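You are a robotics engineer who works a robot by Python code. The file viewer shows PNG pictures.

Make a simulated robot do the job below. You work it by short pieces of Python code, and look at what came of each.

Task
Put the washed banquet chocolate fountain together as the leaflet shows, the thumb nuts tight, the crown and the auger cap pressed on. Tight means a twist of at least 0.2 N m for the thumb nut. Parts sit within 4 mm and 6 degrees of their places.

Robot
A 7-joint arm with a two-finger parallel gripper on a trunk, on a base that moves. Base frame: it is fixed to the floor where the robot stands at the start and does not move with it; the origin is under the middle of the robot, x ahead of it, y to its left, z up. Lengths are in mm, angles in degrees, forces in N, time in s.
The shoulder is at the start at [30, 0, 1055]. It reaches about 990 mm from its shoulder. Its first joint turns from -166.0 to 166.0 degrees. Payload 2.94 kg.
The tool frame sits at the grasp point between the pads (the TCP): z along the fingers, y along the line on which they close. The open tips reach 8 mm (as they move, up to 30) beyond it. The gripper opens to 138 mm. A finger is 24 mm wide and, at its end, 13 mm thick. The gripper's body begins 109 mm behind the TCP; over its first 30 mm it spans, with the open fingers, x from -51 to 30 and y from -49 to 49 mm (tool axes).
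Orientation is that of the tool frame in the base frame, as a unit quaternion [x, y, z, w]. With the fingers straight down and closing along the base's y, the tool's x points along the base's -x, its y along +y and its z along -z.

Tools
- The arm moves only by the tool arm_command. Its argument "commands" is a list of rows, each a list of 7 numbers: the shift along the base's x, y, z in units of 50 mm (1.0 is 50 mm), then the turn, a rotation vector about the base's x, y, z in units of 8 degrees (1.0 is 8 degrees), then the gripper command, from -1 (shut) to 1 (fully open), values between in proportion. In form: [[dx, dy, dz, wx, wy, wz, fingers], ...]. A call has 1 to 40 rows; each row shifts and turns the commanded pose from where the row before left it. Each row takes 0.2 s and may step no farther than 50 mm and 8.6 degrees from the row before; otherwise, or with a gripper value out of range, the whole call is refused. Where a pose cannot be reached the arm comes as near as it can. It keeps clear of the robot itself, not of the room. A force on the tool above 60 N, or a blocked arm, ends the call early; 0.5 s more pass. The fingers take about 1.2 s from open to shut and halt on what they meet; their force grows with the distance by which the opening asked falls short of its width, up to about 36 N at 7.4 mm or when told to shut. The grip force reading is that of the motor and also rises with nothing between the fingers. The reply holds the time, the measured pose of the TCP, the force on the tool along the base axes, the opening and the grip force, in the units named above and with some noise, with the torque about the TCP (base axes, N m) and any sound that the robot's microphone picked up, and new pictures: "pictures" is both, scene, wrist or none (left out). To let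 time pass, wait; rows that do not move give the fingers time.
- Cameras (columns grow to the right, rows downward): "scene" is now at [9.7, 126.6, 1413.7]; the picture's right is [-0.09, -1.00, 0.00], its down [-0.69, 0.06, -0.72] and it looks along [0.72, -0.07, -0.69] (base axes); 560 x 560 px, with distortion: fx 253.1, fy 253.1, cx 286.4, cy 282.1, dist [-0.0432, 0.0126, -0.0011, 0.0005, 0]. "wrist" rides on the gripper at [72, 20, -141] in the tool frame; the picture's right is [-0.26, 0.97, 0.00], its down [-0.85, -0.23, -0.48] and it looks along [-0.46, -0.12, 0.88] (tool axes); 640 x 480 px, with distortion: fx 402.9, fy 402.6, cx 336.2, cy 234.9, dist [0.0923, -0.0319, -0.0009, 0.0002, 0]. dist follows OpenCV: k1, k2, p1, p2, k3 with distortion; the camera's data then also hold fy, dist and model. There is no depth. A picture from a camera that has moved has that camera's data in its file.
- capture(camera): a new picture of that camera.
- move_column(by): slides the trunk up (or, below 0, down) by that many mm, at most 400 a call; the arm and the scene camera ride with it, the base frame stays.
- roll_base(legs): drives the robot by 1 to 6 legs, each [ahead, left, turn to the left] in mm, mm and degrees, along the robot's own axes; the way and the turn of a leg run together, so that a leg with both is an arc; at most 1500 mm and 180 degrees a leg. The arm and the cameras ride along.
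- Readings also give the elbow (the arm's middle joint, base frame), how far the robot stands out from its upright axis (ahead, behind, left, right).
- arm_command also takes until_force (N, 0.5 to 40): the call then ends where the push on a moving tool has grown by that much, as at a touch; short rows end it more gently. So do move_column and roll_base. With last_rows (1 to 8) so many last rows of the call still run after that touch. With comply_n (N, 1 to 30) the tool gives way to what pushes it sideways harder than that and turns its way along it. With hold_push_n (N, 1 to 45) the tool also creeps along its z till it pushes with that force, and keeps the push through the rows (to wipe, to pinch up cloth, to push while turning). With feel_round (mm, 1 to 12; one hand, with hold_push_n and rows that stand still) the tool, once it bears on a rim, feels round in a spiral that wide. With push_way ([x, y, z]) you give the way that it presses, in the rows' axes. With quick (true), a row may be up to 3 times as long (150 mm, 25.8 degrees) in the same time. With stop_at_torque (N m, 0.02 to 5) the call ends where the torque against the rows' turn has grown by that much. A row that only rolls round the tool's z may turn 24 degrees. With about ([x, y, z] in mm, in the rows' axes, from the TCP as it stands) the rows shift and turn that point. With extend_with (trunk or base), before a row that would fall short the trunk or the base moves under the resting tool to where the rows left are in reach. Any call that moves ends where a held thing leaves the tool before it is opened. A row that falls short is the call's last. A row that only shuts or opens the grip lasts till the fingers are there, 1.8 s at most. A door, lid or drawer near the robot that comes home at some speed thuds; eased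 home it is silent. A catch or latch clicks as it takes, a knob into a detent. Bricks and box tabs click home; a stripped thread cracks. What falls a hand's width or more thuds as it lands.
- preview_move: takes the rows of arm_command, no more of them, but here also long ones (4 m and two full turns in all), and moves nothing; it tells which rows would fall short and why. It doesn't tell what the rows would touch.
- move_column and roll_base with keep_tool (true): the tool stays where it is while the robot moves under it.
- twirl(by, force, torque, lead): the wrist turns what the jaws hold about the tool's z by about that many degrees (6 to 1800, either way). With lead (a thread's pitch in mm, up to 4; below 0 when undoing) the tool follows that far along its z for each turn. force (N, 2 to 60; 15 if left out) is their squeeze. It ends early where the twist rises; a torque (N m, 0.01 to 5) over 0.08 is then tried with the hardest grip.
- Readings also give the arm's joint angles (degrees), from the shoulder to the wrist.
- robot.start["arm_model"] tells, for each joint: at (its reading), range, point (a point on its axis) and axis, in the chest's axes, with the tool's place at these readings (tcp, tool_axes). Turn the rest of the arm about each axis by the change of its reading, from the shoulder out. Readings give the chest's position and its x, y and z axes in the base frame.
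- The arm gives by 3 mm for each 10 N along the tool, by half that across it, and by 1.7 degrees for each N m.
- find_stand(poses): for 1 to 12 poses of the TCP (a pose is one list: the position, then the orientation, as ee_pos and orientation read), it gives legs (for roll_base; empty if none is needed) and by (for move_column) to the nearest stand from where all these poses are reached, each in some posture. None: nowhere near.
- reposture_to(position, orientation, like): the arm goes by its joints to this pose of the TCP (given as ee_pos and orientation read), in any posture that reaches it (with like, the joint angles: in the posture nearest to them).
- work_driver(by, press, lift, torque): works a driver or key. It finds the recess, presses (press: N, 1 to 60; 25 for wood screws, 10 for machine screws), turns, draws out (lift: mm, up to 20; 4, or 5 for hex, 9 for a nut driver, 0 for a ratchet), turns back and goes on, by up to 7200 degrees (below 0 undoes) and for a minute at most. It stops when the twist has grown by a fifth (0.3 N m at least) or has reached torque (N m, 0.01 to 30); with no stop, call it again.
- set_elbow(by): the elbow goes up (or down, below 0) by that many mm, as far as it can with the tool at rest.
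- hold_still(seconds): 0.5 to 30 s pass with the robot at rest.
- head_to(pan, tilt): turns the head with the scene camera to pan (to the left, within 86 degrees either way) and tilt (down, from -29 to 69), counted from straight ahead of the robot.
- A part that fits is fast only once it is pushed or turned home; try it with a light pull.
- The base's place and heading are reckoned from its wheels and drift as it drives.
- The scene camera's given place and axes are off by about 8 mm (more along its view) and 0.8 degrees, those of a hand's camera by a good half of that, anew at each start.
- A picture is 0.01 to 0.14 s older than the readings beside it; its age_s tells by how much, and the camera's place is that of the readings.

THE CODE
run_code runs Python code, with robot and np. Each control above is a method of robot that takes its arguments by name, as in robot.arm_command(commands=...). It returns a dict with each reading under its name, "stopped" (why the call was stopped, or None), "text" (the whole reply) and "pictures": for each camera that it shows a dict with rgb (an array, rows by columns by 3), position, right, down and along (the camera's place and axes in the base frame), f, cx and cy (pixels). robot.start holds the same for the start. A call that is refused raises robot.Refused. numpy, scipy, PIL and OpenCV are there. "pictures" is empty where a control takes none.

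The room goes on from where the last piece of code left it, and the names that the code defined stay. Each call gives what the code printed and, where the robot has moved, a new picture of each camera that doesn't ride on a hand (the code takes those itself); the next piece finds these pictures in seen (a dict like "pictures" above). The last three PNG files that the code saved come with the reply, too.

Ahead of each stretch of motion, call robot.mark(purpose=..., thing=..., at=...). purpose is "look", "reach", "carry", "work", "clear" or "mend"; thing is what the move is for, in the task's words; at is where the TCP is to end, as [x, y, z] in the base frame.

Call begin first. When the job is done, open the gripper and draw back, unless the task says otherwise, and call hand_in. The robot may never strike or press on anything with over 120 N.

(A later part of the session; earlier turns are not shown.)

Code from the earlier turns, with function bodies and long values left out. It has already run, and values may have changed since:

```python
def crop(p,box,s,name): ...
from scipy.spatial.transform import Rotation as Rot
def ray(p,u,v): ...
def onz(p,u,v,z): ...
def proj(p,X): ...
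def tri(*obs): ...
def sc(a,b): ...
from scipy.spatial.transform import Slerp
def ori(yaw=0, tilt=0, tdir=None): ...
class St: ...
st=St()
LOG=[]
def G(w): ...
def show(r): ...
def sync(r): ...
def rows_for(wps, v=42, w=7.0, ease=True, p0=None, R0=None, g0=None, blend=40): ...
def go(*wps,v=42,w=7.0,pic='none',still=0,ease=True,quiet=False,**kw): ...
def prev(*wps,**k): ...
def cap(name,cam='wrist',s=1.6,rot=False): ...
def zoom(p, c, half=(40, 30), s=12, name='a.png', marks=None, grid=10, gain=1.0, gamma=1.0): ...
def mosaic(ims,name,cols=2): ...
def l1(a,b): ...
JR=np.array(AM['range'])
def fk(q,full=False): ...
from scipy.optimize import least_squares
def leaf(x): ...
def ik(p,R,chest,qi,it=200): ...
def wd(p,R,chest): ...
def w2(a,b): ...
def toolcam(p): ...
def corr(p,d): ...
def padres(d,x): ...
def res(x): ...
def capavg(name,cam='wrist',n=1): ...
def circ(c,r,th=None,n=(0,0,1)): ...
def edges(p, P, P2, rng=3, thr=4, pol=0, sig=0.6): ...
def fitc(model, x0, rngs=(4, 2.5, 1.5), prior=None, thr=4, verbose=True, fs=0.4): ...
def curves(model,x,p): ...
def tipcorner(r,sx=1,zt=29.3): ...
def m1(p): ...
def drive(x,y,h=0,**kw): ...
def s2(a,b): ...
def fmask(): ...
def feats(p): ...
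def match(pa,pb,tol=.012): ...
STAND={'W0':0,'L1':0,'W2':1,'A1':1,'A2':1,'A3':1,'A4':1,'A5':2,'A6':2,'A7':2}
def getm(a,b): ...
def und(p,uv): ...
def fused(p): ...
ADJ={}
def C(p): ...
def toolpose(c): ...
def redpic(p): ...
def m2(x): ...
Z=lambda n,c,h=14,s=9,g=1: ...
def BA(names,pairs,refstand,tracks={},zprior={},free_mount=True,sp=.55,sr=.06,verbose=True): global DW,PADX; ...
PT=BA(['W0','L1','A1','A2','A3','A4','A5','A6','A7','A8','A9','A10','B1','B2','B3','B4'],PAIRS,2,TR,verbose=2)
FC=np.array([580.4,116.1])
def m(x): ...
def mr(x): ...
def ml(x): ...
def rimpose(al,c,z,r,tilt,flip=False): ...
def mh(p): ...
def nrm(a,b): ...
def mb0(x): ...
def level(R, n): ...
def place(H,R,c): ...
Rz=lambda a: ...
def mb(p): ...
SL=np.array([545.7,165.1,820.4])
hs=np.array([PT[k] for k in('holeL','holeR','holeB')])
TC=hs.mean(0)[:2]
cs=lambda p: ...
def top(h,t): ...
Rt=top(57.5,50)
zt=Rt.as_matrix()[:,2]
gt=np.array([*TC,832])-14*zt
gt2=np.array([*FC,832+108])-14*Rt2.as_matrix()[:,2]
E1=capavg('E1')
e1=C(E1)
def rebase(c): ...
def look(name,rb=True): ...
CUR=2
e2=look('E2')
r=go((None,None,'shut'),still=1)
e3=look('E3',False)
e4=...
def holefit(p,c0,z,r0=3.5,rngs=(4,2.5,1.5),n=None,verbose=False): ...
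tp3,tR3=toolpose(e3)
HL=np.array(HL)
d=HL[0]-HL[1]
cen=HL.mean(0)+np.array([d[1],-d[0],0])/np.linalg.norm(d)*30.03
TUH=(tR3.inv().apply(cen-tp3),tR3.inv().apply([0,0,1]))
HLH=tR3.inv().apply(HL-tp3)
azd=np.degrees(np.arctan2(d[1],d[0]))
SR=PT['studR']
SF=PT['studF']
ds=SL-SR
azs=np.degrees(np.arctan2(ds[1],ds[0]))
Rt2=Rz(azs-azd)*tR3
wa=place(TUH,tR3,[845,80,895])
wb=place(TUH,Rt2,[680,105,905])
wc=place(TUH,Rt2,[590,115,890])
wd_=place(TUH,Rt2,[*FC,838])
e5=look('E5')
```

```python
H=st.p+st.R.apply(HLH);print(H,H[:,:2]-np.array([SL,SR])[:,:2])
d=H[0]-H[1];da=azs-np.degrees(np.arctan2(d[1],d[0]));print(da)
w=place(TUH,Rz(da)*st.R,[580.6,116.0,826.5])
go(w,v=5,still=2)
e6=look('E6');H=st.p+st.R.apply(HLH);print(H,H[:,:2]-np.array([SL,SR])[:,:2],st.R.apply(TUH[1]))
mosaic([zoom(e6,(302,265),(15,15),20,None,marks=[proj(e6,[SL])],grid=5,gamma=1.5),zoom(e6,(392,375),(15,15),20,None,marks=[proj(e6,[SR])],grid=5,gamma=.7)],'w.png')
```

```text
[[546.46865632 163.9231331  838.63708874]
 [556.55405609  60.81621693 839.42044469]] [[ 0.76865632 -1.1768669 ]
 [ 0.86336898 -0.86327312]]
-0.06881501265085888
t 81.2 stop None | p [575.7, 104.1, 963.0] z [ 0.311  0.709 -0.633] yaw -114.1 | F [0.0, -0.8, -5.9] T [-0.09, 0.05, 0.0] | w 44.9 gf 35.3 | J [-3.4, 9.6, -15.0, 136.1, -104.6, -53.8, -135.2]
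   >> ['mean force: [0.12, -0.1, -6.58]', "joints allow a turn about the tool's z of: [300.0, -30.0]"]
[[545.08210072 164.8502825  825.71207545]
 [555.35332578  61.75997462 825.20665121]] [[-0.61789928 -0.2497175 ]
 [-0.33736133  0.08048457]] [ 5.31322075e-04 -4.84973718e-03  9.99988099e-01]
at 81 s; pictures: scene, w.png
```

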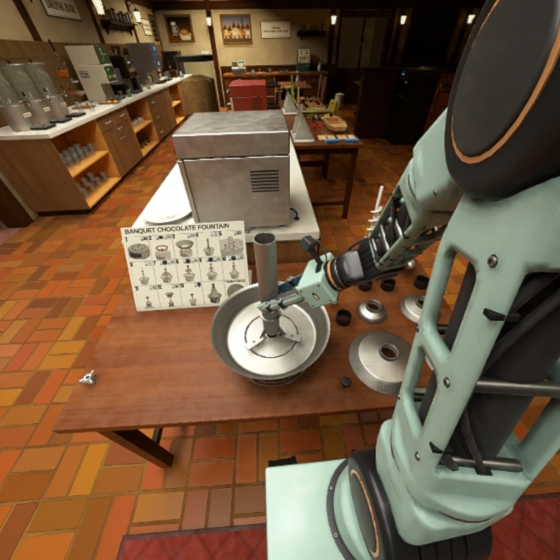

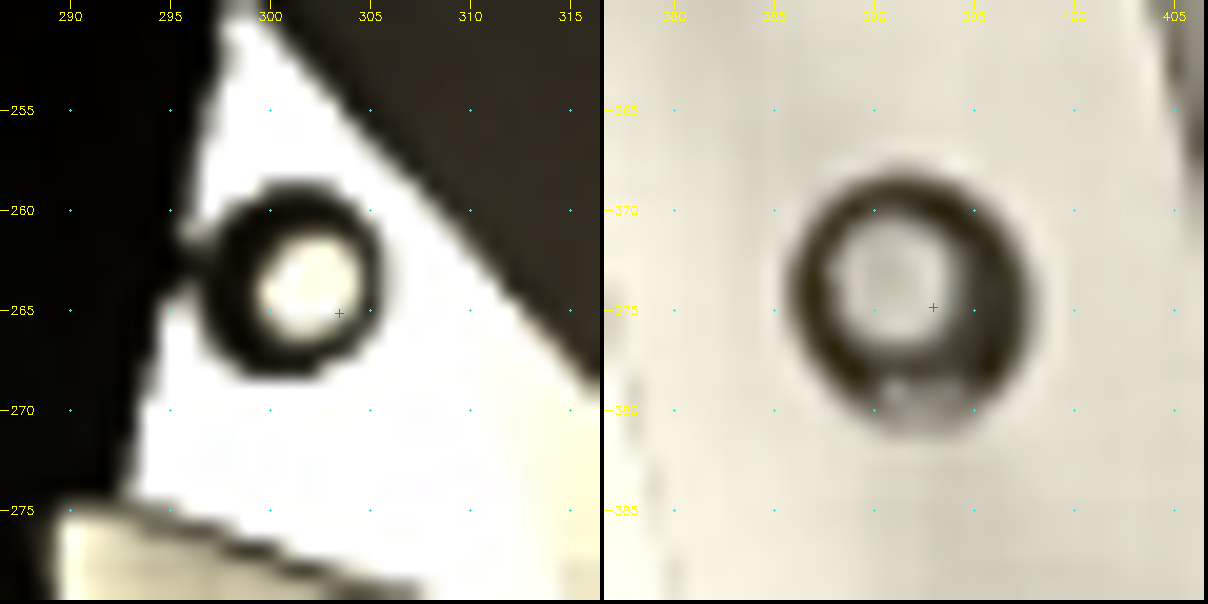

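```python
S_=np.array([onz(e6,302,264,820.4),onz(e6,390.8,373.6,820.4)]);dd=(S_-H)[:,:2];print(dd)
d=dd.mean(0);p0=st.p.copy()
r=go((p0+[d[0],d[1],-1],),(p0+[d[0],d[1],-17],),v=2,ease=False,until_force=9)
e7=look('E7',False);tp,tR=toolpose(e7);print(tp+tR.apply(TUH[0]))
zoom(e7,(340,310),(100,100),6,'w.png',grid=10,gamma=1.3);
```

```text
[[ 0.16184536  1.78109131]
 [-0.41135296  1.37890947]]
t 83.7 stop stopped in row 9: the force on the tool changed by as much as was asked; the commanded pose now lies on the row's line, as far along as the tool got | p [576.0, 106.5, 951.3] z [ 0.312  0.71  -0.631] yaw -114.0 | F [-0.3, -0.1, -3.7] T [0.0, -0.04, -0.01] | w 44.9 gf 35.2 | J [-3.2, 11.4, -14.6, 136.7, -102.1, -53.5, -138.4]
   >> ["joints allow a turn about the tool's z of: [310.0, -30.0]", "stopped in row 9: the force on the tool changed by as much as was asked; the commanded pose now lies on the row's line, as far along as the tool got"]
[580.70658048 118.06886688 813.44160892]
at 84 s; pictures: scene, w.png
```

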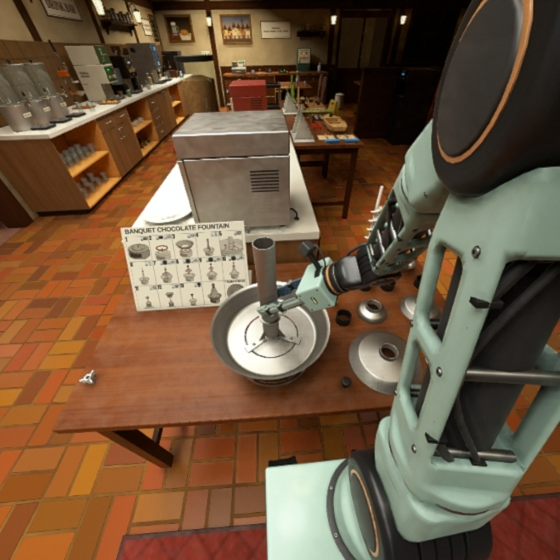

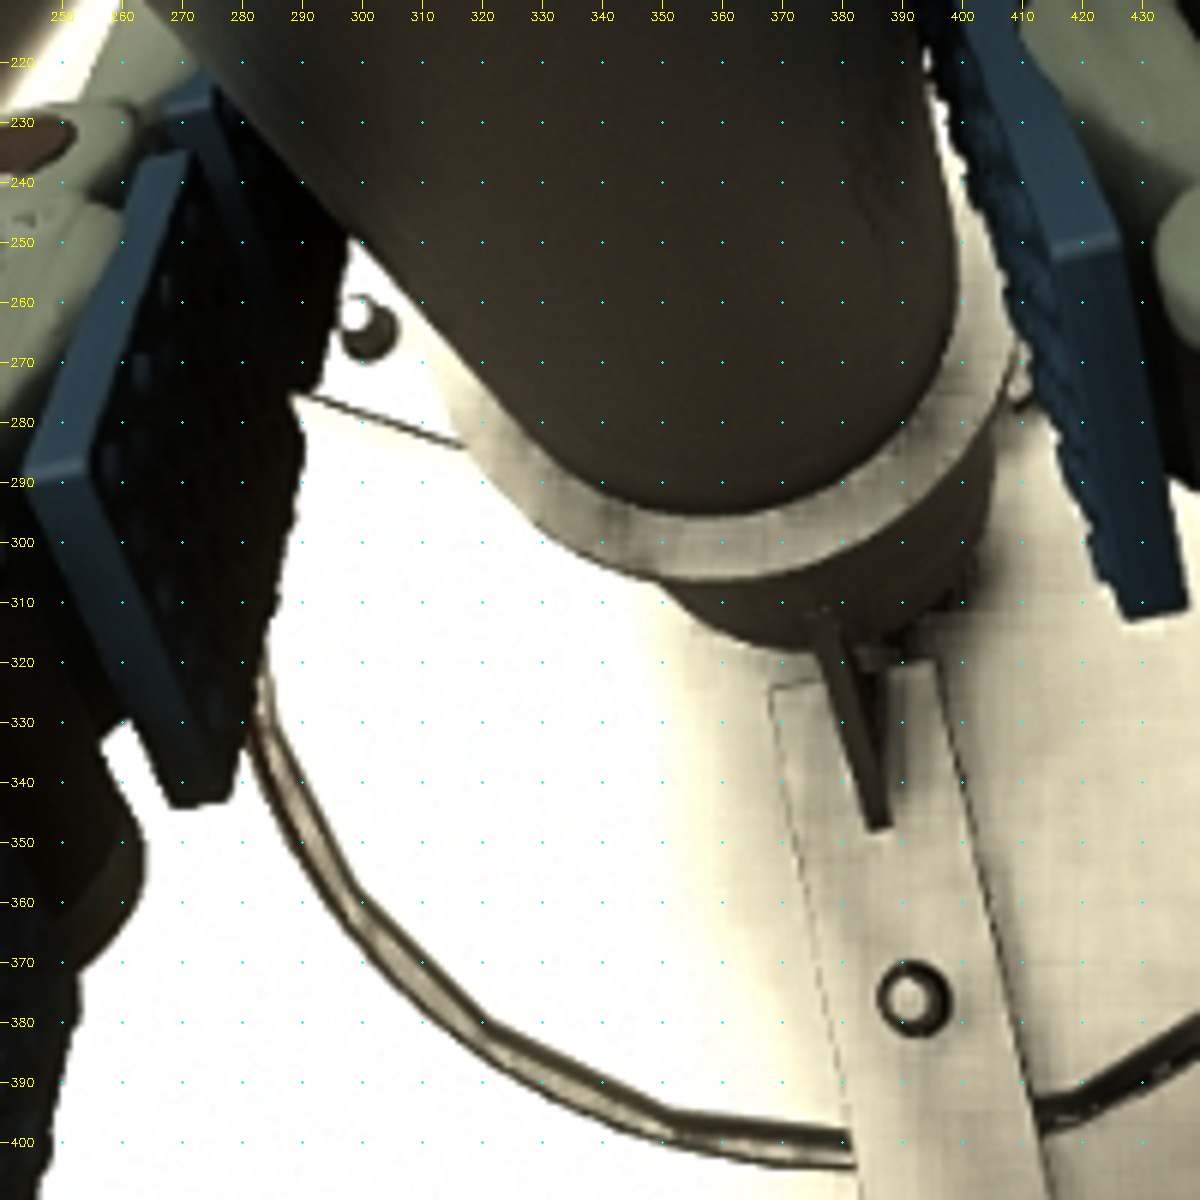

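```python
robot.mark(purpose='clear',thing='cylinder',at=[548,42,1008])
go((st.p+[0,0,-0.8],None,60),still=1)
zt=st.R.as_matrix()[:,2]
go((st.p-85*zt,None,56),v=25,still=2)
e8=look('E8')
hs2=np.array([SL,SR,SF]);
zoom(e8,(350,260),(130,110),5,'w.png',grid=20,gamma=1.3,marks=[proj(e8,hs2),proj(e8,circ([*FC,888],27))]);
S5=capavg('S5','scene');crop(S5,(200,215,500,410),4.5,'a.png')
```

```text
t 84.4 stop None | p [574.5, 105.8, 949.2] z [ 0.314  0.709 -0.632] yaw -114.0 | F [-0.8, 0.0, 0.4] T [-0.01, -0.02, -0.01] | w 60.0 gf 0.1 | J [-3.1, 11.5, -14.6, 136.9, -101.9, -53.4, -138.8]
   >> ["joints allow a turn about the tool's z of: [310.0, -30.0]"]
t 86.1 stop None | p [547.0, 46.6, 1002.3] z [ 0.316  0.709 -0.631] yaw -114.2 | F [0.0, 0.4, 1.1] T [-0.03, -0.01, 0.04] | w 57.1 gf 0.0 | J [2.5, 2.4, -20.4, 135.8, -117.0, -61.6, -130.2]
   >> ['mean force: [-0.42, 0.22, 0.11]', "joints allow a turn about the tool's z of: [300.0, -40.0]"]
at 86 s; pictures: scene, w.png, a.png
```

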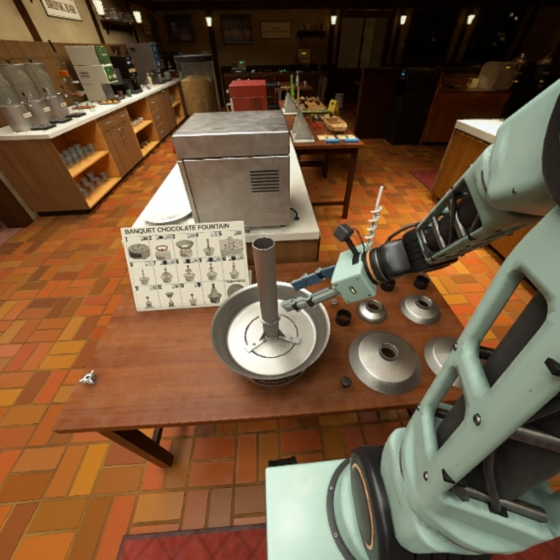

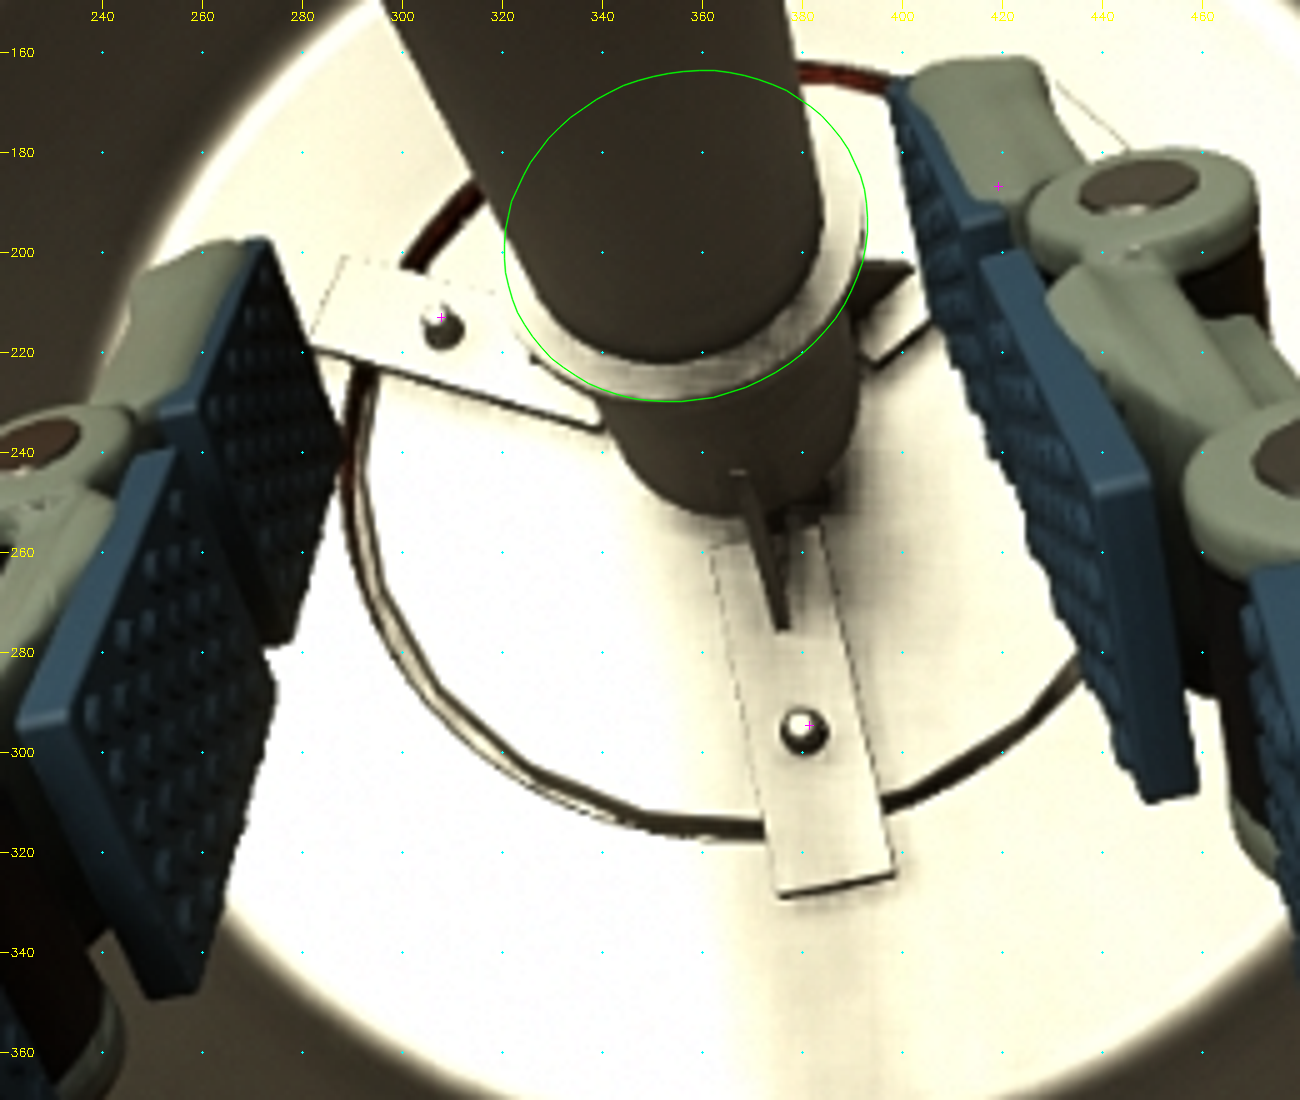

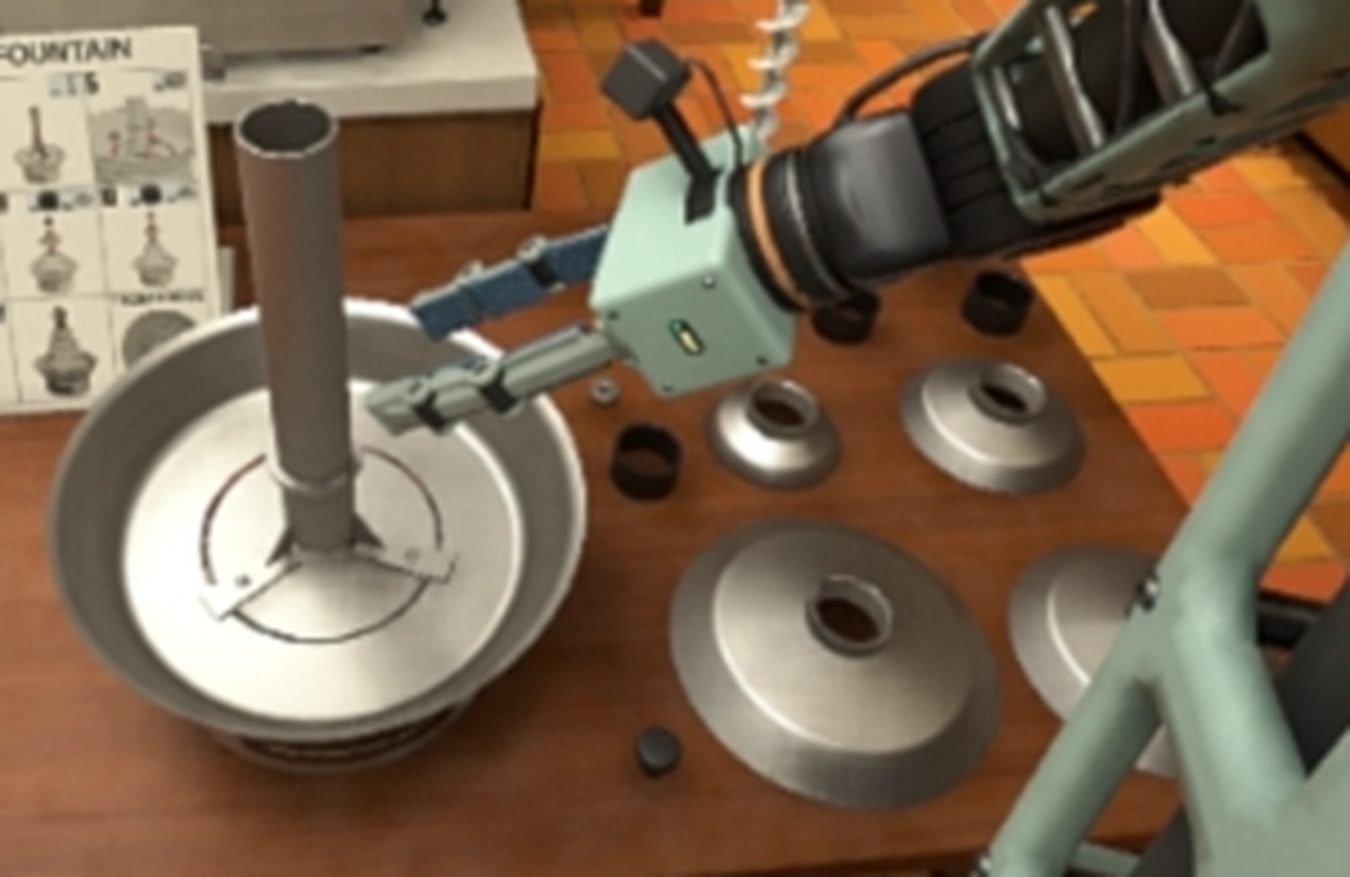

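```python
a5,a6,a7,a10=[ADJ[k] for k in('A5','A6','A7','A10')]
h=lambda a,b:((a+.5)/2-.5,(b+.5)/2-.5)
obs={'spA':[(a6,*h(176,416)),(a7,*h(193,430)),(a10,*h(243,434))],
'spB':[(a5,*h(215,653)),(a6,*h(233,611)),(a7,*h(184,628)),(a10,*h(243,650))],
'spC':[(a5,*h(128,693)),(a6,*h(118,641)),(a7,*h(45,650)),(a10,*h(109,679))],
'nut2':[(a6,*h(272,688)),(a7,*h(191,705)),(a10,*h(256,739))],
'tier4':[(a6,*h(55,526)),(a10,*h(86,543))],
'crown':[(a5,*h(194,774)),(a6,*h(130,729)),(a10,*h(95,779))],
'augersock':[(a5,*h(340,697)),(a6,*h(322,662)),(a7,*h(262,690)),(a10,*h(320,714))]}
P0={}
for k,o in obs.items(): P0[k],e=tri(*o);print(k,P0[k],e)
for k,v in (('spA',(a6,a7,a10)),('spB',(a5,a6,a7,a10)),('spC',(a5,a6,a10))):
    def m(x):
        o=[]
        for p in v:
            az=np.degrees(np.arctan2(p['position'][1]-x[1],p['position'][0]-x[0]))
            o+=[(p,x[:3],x[3],az+np.r_[110:255:8]),(p,[x[0],x[1],700],x[3],az+np.r_[-65:70:8])]
        return o
    x=fitc(m,[*P0[k],26],rngs=(5,3,1.5));P0[k]=x
x=fitc(lambda x:[(p,x[:3],x[3],np.r_[-110:70:8]) for p in(a5,a6,a10)],[*P0['crown'],45],rngs=(4,3,1.5))
mosaic([zoom(a10,(70,330),(70,85),5,None,gamma=.6),zoom(a6,(120,350),(80,85),5,None,gamma=.6)],'a.png')
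zoom(a10,(60,250),(60,50),10,'b.png',gamma=.7);
```

```text
spA [ 687.1 -130.8  732.7] [0.2, 0.4, 0.4]
spB [ 841.8 -255.   733.4] [0.1, 0.1, 0.1, 0.3]
spC [ 831.  -339.6  734.3] [1.4, 0.5, 1.6, 2.2]
nut2 [ 981.2 -362.2  711.4] [0.3, 0.3, 0.2]
tier4 [ 713.5 -237.8  743.7] [0.1, 0.1]
crown [ 936.2 -453.   736.6] [0.4, 0.5, 0.9]
augersock [ 942.  -272.2  730.9] [2.2, 2.4, 1.5, 1.3]
fit [ 689.31 -132.18  727.52   27.04] n [18, 17, 18, 17, 18, 17] med 0.22 rms 0.57
fit [ 844.55 -258.21  728.59   27.13] n [18, 17, 19, 17, 19, 17, 19, 17] med 0.16 rms 0.44
fit [ 835.06 -346.59  728.67   27.62] n [19, 12, 19, 17, 19, 17] med 0.2 rms 0.43
fit [ 936.57 -451.6   736.57   43.36] n [23, 23, 23] med 0.13 rms 0.17
at 86 s; pictures: a.png, b.png
```

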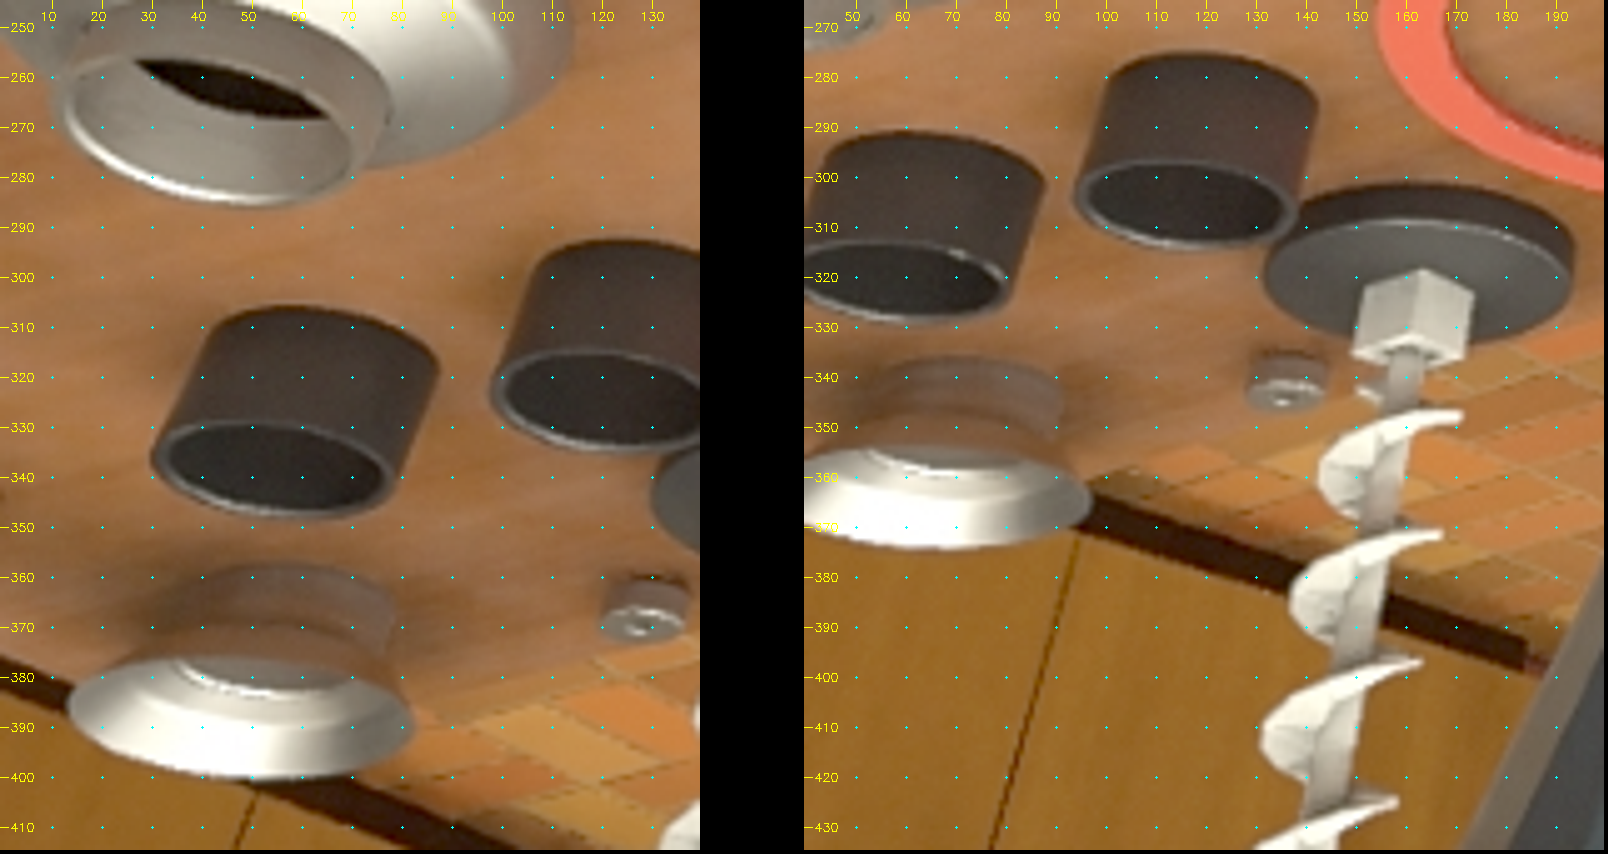

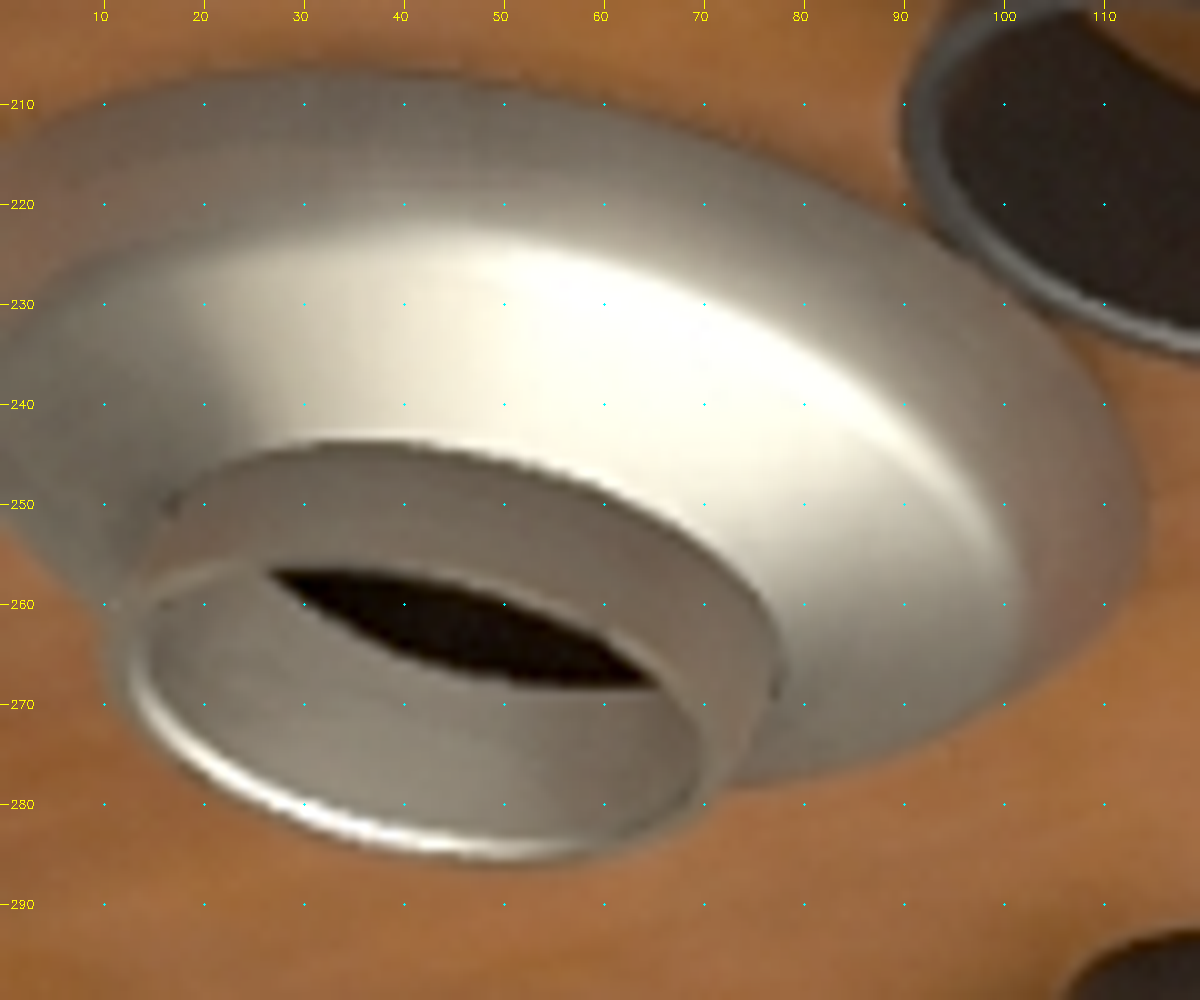

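```python
def ikn(p,R,chest,qi,it=60,ns=.15):
    q=np.array(qi,float);p=np.array(p,float)-chest;Rm=R.as_matrix();mid=JR.mean(1);hw=(JR[:,1]-JR[:,0])/2
    for k in range(it):
        pp,RR,pts,axs=fk(q,True)
        e=np.concatenate([(p-pp)/300,Rot.from_matrix(Rm@RR.T).as_rotvec()])
        J=np.concatenate([np.cross(axs,pp-pts).T/300,axs.T]);Ji=J.T@np.linalg.inv(J@J.T+2e-4*np.eye(6))
        u=(q-mid)/hw;g=-3*np.sign(u)*np.clip(np.abs(u)-.75,0,None)**2*6
        g+=.8*np.array([np.cross(axs[i],pts[3]-pts[i])[2]/360 if i<3 else 0 for i in range(7)])
        dq=Ji@e+(ns if k<it-12 else 0)*(np.eye(7)-Ji@J)@g
        dq*=min(1,.2/max(np.abs(dq).max(),1e-9));q=np.clip(q+np.degrees(dq),JR[:,0],JR[:,1])
    return q,float(np.linalg.norm(e)*300)
def segd(a,b,c,d):
    s=np.linspace(0,1,25)[:,None];A=a+(b-a)*s;B=c+(d-c)*s;return np.linalg.norm(A[:,None]-B[None],axis=2).min()
def armclear(q,chest,topz=1117):
    pts=fk(q,True)[2]+chest;return segd(pts[3],pts[5],np.array([*FC,808]),np.array([*FC,topz]))-22-55
def lean(lam,t): return ori(lam,t,lam+180)
STUD={'L':SL,'R':SR,'F':SF};AZ={'L':125.3,'R':-114.7,'F':5.3}
def stroke(k,chest,t,q):
    out=[]
    for lam in AZ[k]+np.linspace(60,-60,7):
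        R=lean(lam,t);q,e=ikn(np.array([*STUD[k][:2],820])-26*R.as_matrix()[:,2],R,chest,q);out.append((q,e,armclear(q,chest)))
    Q=np.array([o[0] for o in out]);mg=np.minimum(Q-JR[:,0],JR[:,1]-Q).min(0)
    return 'err %.0f clr %.0f'%(max(o[1] for o in out),min(o[2] for o in out)),Q[0].round(0).tolist(),Q[-1].round(0).tolist(),'margin',int(mg.min()),int(mg.argmin())+1
for k,chs,seeds in (('R',[(147,-31,1053),(147,-31,1230),(60,-31,1150),(100,300,1200)],[(10,30,0,100,60,70,40)]),('L',[(147,-31,1053),(147,-31,1230),(147,-150,1230),(60,300,1150)],[(-30,20,0,120,-120,50,-40),(-30,20,0,120,60,-50,140)]),('F',[(147,-31,1053),(147,-31,1230),(147,-150,1230),(147,100,1230)],[(-20,50,0,60,-30,80,-30)])):
    for ch in chs:
        for sd in seeds: print(k,ch,*stroke(k,np.array(ch,float),32,sd))
```

```text
R (147, -31, 1053) err 68 clr 87 [2.0, 35.0, -2.0, 108.0, 29.0, 63.0, 31.0] [-82.0, 24.0, -67.0, 147.0, 139.0, 19.0, 61.0] margin 0 4
R (147, -31, 1230) err 0 clr 106 [3.0, 58.0, -2.0, 103.0, 36.0, 47.0, 19.0] [-68.0, 71.0, -41.0, 144.0, 163.0, 53.0, 67.0] margin 0 5
R (60, -31, 1150) err 0 clr 102 [2.0, 55.0, -2.0, 87.0, 30.0, 63.0, 31.0] [-53.0, 48.0, -42.0, 136.0, 147.0, 32.0, 58.0] margin 10 4
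R (100, 300, 1200) err 0 clr 43 [32.0, 71.0, -6.0, 61.0, 16.0, 79.0, 12.0] [46.0, 48.0, 2.0, 125.0, 122.0, 26.0, 10.0] margin 22 4
L (147, -31, 1053) err 0 clr 67 [-34.0, 16.0, 7.0, 145.0, -110.0, 21.0, -38.0] [-39.0, 44.0, -1.0, 90.0, -14.0, 76.0, -21.0] margin 2 4
L (147, -31, 1053) err 0 clr 51 [-30.0, 16.0, 11.0, 145.0, 70.0, -22.0, 141.0] [-29.0, 45.0, 14.0, 90.0, 157.0, -78.0, 167.0] margin 2 4
L (147, -31, 1230) err 0 clr 81 [-27.0, 54.0, 13.0, 138.0, -145.0, 47.0, -6.0] [-38.0, 65.0, 1.0, 84.0, -17.0, 62.0, -15.0] margin 9 4
L (147, -31, 1230) err 0 clr 73 [-6.0, 61.0, 33.0, 138.0, 40.0, -59.0, 155.0] [-32.0, 65.0, 8.0, 84.0, 156.0, -63.0, 170.0] margin 2 7
L (147, -150, 1230) err 0 clr 51 [-50.0, 53.0, 5.0, 123.0, -123.0, 33.0, -11.0] [-46.0, 75.0, 0.0, 59.0, -10.0, 77.0, -14.0] margin 24 4
L (147, -150, 1230) err 3 clr 38 [-30.0, 58.0, 26.0, 123.0, 59.0, -48.0, 155.0] [-40.0, 75.0, 13.0, 59.0, 158.0, -79.0, 172.0] margin 0 7
L (60, 300, 1150) err 0 clr 114 [71.0, 53.0, 48.0, 134.0, -145.0, 22.0, -85.0] [0.0, 51.0, 2.0, 96.0, -38.0, 55.0, -36.0] margin 10 4
L (60, 300, 1150) err 0 clr 111 [54.0, 43.0, 30.0, 134.0, -2.0, -17.0, 141.0] [4.0, 52.0, 6.0, 96.0, 139.0, -56.0, 146.0] margin 10 4
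F (147, -31, 1053) err 0 clr -30 [-28.0, 52.0, 3.0, 74.0, -20.0, 82.0, -28.0] [-3.0, 44.0, -1.0, 89.0, 29.0, 69.0, 41.0] margin 22 6
F (147, -31, 1230) err 0 clr 12 [-28.0, 71.0, 2.0, 68.0, -22.0, 69.0, -23.0] [-2.0, 65.0, 0.0, 83.0, 32.0, 55.0, 33.0] margin 34 6
F (147, -150, 1230) err 0 clr -49 [-37.0, 84.0, 4.0, 40.0, -18.0, 86.0, -21.0] [-14.0, 67.0, 1.0, 78.0, 37.0, 54.0, 42.0] margin 14 6
F (147, 100, 1230) err 0 clr 31 [-17.0, 65.0, 1.0, 83.0, -28.0, 58.0, -27.0] [11.0, 66.0, 0.0, 80.0, 25.0, 60.0, 26.0] margin 39 6
at 86 s; pictures: none, as the robot has not moved
```

```python
def stroke(k,chest,t,q,A=50):
    out=[]
    for lam in AZ[k]+np.linspace(A,-A,7):
        R=lean(lam,t);q,e=ikn(np.array([*STUD[k][:2],820])-26*R.as_matrix()[:,2],R,chest,q);out.append((q,e,armclear(q,chest)))
    Q=np.array([o[0] for o in out]);mg=np.minimum(Q-JR[:,0],JR[:,1]-Q).min(0)
    return 'err %.0f clr %.0f'%(max(o[1] for o in out),min(o[2] for o in out)),Q[0].round(0).tolist(),Q[-1].round(0).tolist(),'margin',int(mg.min()),int(mg.argmin())+1
qn=st.r['joint angles']
for z in (1053,1130,1180,1230):
    ch=np.array([147,-31,z],float);print(z,*stroke('R',ch,32,qn),ikn([765,-125,735],lean(-110,32),ch,qn)[0].round(0))
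b2=ADJ['B2'];N1=PT['nut1']
def poly(c,r,a0,n=12): return circ(c,r,a0+np.arange(n+1)*360/n)
def fitpoly(p,c0,r0,sides=range(12),z=None,a0s=(0,7.5,15,22.5),n=(0,0,1),thr=6):
    best=None
    for a0 in a0s:
        x=np.array([c0[0],c0[1],r0,a0],float)
        def pts(x,ds=0):
            V=circ([x[0],x[1],c0[2]],x[2],x[3]+np.arange(13)*30,n);return np.array([V[i]+(V[i+1]-V[i])*(s+ds) for i in sides for s in(.15,.35,.5,.65,.85)])
        for rg in(3,2,1.5):
            e=edges(p,pts(x),pts(x,.02),rg,thr);i=e[:,0].astype(int)
            s=least_squares(lambda x:((proj(p,pts(x)[i])-e[:,1:3])*e[:,3:5]).sum(1),x,loss='soft_l1',f_scale=.3);x=s.x
        if best is None or s.cost/len(e)<best[0]: best=(s.cost/len(e),x,len(e))
    return best[1],np.sqrt(2*best[0]),best[2]
for nm in('B1','B2','B3'): x,e,n=fitpoly(ADJ[nm],N1,12);print(x.round(2),x[3]%30,e,n)
x,e,n=fitpoly(b2,N1,12)
zoom(b2,(365,51),(45,45),10,'a.png',marks=[proj(b2,poly([x[0],x[1],N1[2]],x[2],x[3]))],gamma=1.5);
```

```text
1053 err 74 clr 92 [-2.0, 32.0, -10.0, 113.0, -143.0, -60.0, -149.0] [-58.0, 15.0, -47.0, 147.0, -35.0, -19.0, -144.0] margin 0 4 [  17.   60.  -10.   79. -129.  -56. -127.]
1130 err 59 clr 98 [5.0, 42.0, -1.0, 112.0, -143.0, -50.0, -152.0] [34.0, 42.0, 47.0, 147.0, -150.0, 41.0, -48.0] margin 0 4 [  18.   70.   -8.   74. -126.  -52. -131.]
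1180 err 23 clr 114 [8.0, 49.0, 2.0, 110.0, -143.0, -45.0, -154.0] [30.0, 55.0, 41.0, 147.0, -157.0, 50.0, -49.0] margin 0 4 [  18.   76.   -8.   69. -124.  -51. -133.]
1230 err 0 clr 122 [11.0, 57.0, 5.0, 107.0, -144.0, -40.0, -155.0] [29.0, 66.0, 36.0, 145.0, -163.0, 56.0, -50.0] margin 1 5 [  18.   84.   -9.   63. -123.  -50. -134.]
[ 768.48 -118.42   12.02   17.55] 17.546594868987416 0.09516979030703188 60
[ 768.54 -118.43   12.04   17.6 ] 17.59921234414229 0.11008700388555304 60
[ 768.49 -118.45   12.04   17.62] 17.619928454832703 0.12176001989057712 60
at 86 s; pictures: a.png
```

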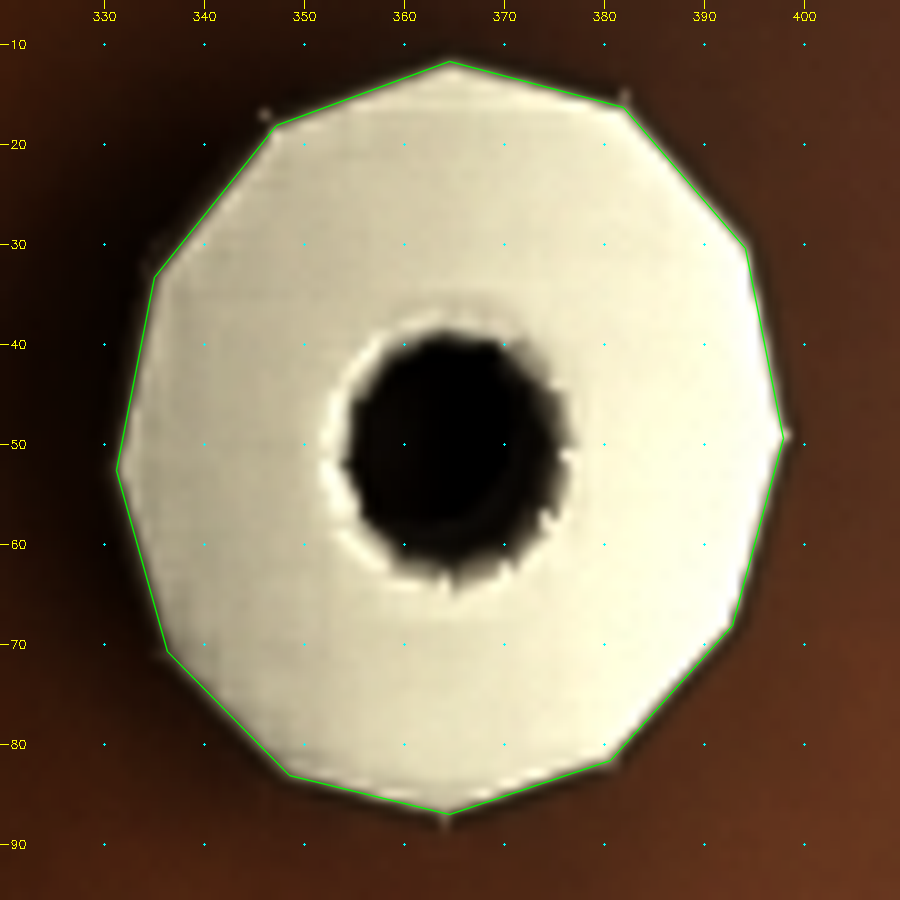

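```python
for ch in ([60,-31,1053],[40,-31,1053],[60,40,1053],[40,40,1053],[20,40,1053],[40,40,1130]):
    ch=np.array(ch,float);print(ch,*stroke('R',ch,32,qn));
    for lam in(-117.4,-147.4):
        R=lean(lam,32);q,e=ikn(np.array([768.5,-118.4,707])-26*R.as_matrix()[:,2],R,ch,qn);print('    ',lam,q.round(0),round(e,1))
```

```text
[  60.  -31. 1053.] err 0 clr 106 [-5.0, 43.0, -15.0, 94.0, -141.0, -70.0, -145.0] [-27.0, 20.0, -20.0, 138.0, -44.0, -13.0, -138.0] margin 8 4
     -117.4 [  15.   70.  -12.   58. -128.  -59. -112.] 0.0
     -147.4 [  11.   59.  -10.   82. -113.  -34. -103.] 0.0
[  40.  -31. 1053.] err 0 clr 105 [-6.0, 45.0, -16.0, 89.0, -140.0, -72.0, -144.0] [-22.0, 22.0, -14.0, 134.0, -47.0, -11.0, -136.0] margin 12 4
     -117.4 [  15.   74.  -13.   50. -128.  -62. -108.] 0.0
     -147.4 [  11.   62.  -10.   77. -116.  -36.  -98.] 0.0
[  60.   40. 1053.] err 0 clr 94 [2.0, 44.0, -15.0, 91.0, -144.0, -73.0, -150.0] [-5.0, 19.0, -9.0, 139.0, -57.0, -15.0, -139.0] margin 8 4
     -117.4 [  21.   76.  -14.   45. -129.  -67. -111.] 0.0
     -147.4 [  17.   62.  -11.   75. -117.  -40. -102.] 0.0
[  40.   40. 1053.] err 0 clr 94 [1.0, 47.0, -16.0, 86.0, -143.0, -76.0, -149.0] [-1.0, 21.0, -5.0, 135.0, -60.0, -13.0, -136.0] margin 11 4
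     -117.4 [  21.   82.  -17.   34. -128.  -72. -106.] 0.0
     -147.4 [  17.   65.  -12.   69. -120.  -42.  -98.] 0.0
[  20.   40. 1053.] err 0 clr 93 [1.0, 50.0, -17.0, 81.0, -142.0, -78.0, -147.0] [3.0, 23.0, -0.0, 131.0, -65.0, -11.0, -131.0] margin 15 4
     -117.4 [  24.   95.  -26.    5. -122.  -81.  -94.] 5.2
     -147.4 [  16.   68.  -13.   63. -121.  -44.  -94.] 0.0
[  40.   40. 1130.] err 0 clr 98 [4.0, 55.0, -12.0, 85.0, -143.0, -68.0, -151.0] [-19.0, 37.0, -24.0, 134.0, -46.0, -30.0, -144.0] margin 12 4
     -117.4 [  23.   98.  -25.   12. -121.  -74. -101.] 0.5
     -147.4 [  17.   75.  -11.   64. -115.  -39. -103.] 0.0
at 86 s; pictures: none, as the robot has not moved
```

```python
def column(by,**kw):
    r=robot.move_column(by=by,**kw);LOG.append(r);show(r);sync(r);print(r['chest position'],r['trunk travel left (down, up)']);return r
def nutgrasp(c,lam,t,ztab=700,clear=1.5,off=5):
    R=lean(lam,t);M=R.as_matrix();a=np.radians(lam);e=np.array([np.cos(a),np.sin(a),0])
    corner=np.array([c[0],c[1],ztab+clear])+off*e
    return corner-M@[-12,0,30],R
gn,Rn=nutgrasp(N1,-147.4,32)
robot.mark(purpose='reach',thing='thumb nut',at=gn.round(1).tolist())
drive(50,-30);column(85);CUR=3
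look('F0')
prev(([600,-90,960],lean(-132,40)),(gn+[0,0,70],Rn),(gn,Rn))
go(([600,-100,950],lean(-132,40),44),(gn+[-10,-6,75],Rn,36),still=2)
f1=look('F1')
x,e,n=fitpoly(f1,onz(f1,*proj(f1,N1)[0],712.9),12);print(x,e,n)
zoom(f1,(320,240),(320,240),2,'w.png',marks=[proj(f1,N1),proj(f1,poly([x[0],x[1],712.9],x[2],x[3]))],grid=0);
```

```text
t 87.4 stop None | p [453.0, 48.7, 1002.2] z [ 0.311  0.709 -0.633] yaw -114.1 | F [0.1, 1.0, -0.2] T [0.01, 0.04, 0.01] | w 57.1 gf 0.2 | J [2.5, 2.5, -20.3, 135.7, -117.2, -61.7, -130.0]
base [51.4, -29.7, 0.2] [51.1, -27.4, 1055.2]
t 89.0 stop None | p [452.2, 49.2, 1086.7] z [ 0.314  0.707 -0.633] yaw -114.3 | F [1.1, 0.7, 0.4] T [-0.05, -0.03, 0.01] | w 57.1 gf 0.1 | J [4.0, 2.5, -18.8, 135.7, -117.2, -61.6, -130.1]
[50.5, -27.9, 1139.2] [-359.0, 94.0]
every row is in reach
t 92.7 stop None | p [751.1, -128.8, 807.9] z [ 0.447  0.287 -0.847] yaw -147.3 | F [-0.7, 0.4, -0.2] T [0.01, -0.01, -0.02] | w 36.9 gf 0.1 | J [4.6, 62.4, -21.6, 80.9, -101.9, -41.2, -107.3]
   >> ['mean force: [0.17, 0.22, -0.02]', "joints allow a turn about the tool's z of: [280.0, -100.0]"]
[ 768.64364671 -118.19843158   12.0730731    17.51240619] 0.0881555313278411 60
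at 93 s; pictures: scene, w.png
```

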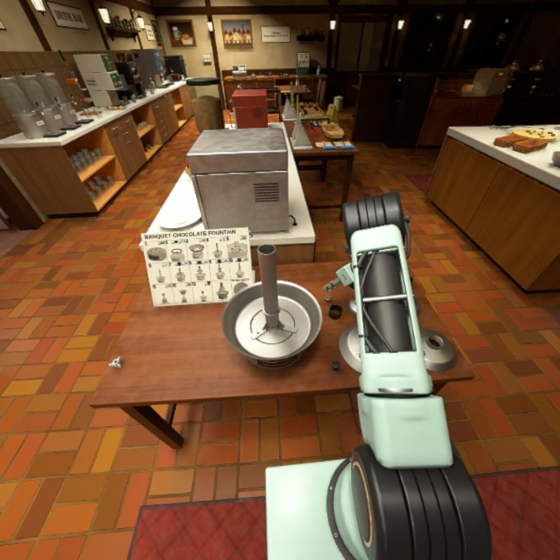

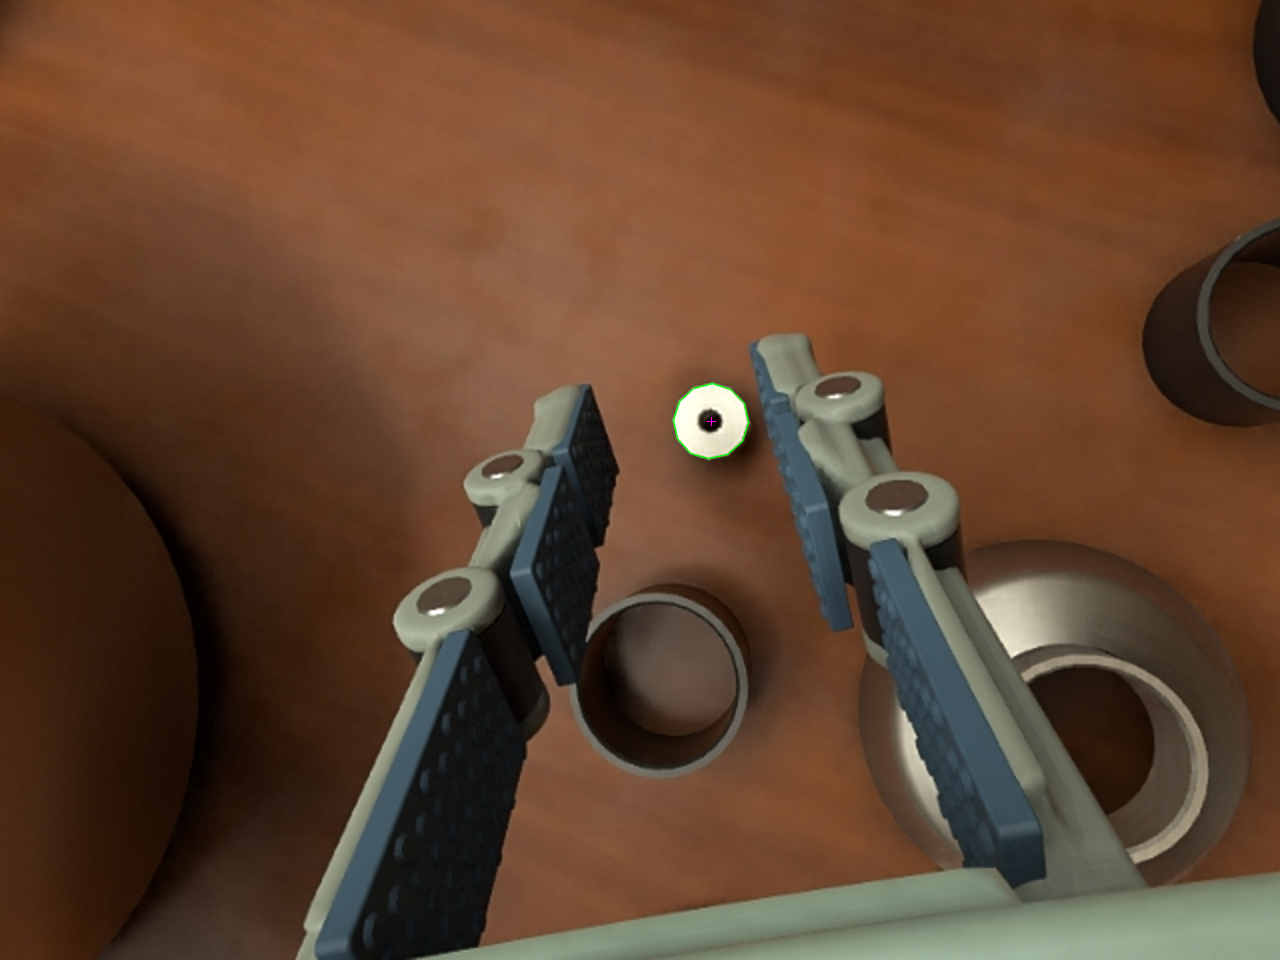

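```python
gn,Rn=nutgrasp(x[:2],-147.5,32)
go((gn+[0,0,15],Rn,33),(gn,Rn,32),v=18,still=1)
f2=look('F2');print(st.p-gn)
r=go((None,None,16),still=2)
f3=look('F3',False)
def nutinhand(c,z=None):
    tp,tR=toolpose(c);c0=tp+tR.apply(NH0)
    x,e,n=fitpoly(c,c0 if z is None else [c0[0],c0[1],z],12.03,a0s=(0,10,20))
    return x,e,n,c0
NH0=Rn.inv().apply(np.array([x[0],x[1],712.9])-gn)
xx,e,n,c0=nutinhand(f3,712.9);print(xx,e,n,c0)
tp,tR=toolpose(f3);NH=(tR.inv().apply(np.array([xx[0],xx[1],712.9])-tp),tR.inv().apply([0,0,1]));print(NH)
zoom(f3,(337,205),(50,45),9,'w.png',marks=[proj(f3,poly([xx[0],xx[1],712.9],xx[2],xx[3]))]);
```

```text
t 94.7 stop None | p [759.1, -124.6, 734.7] z [ 0.446  0.285 -0.849] yaw -147.7 | F [0.4, 0.1, 0.2] T [-0.01, -0.02, -0.02] | w 32.0 gf 0.1 | J [6.3, 72.1, -18.9, 73.8, -98.5, -38.4, -109.8]
   >> ["joints allow a turn about the tool's z of: [280.0, -60.0]"]
[-0.27786309 -0.52616301  0.84132716]
t 95.9 stop None | p [759.1, -124.5, 734.6] z [ 0.446  0.285 -0.849] yaw -147.7 | F [-0.9, 1.1, -0.5] T [0.03, 0.02, 0.0] | w 25.2 gf 28.6 | J [6.3, 72.1, -18.9, 73.7, -98.5, -38.4, -109.8]
   >> ['mean force: [0.12, -0.01, 0.35]', "joints allow a turn about the tool's z of: [280.0, -60.0]"]
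[ 768.75508148 -118.08788391   12.03395277   17.22207812] 0.1501792842076033 60 [ 768.3608969  -118.58626185  713.62782805]
(array([-1.59466829, -0.20688276, 23.91743146]), array([ 0.52874563, -0.00338291, -0.84877359]))
at 96 s; pictures: scene, w.png
```

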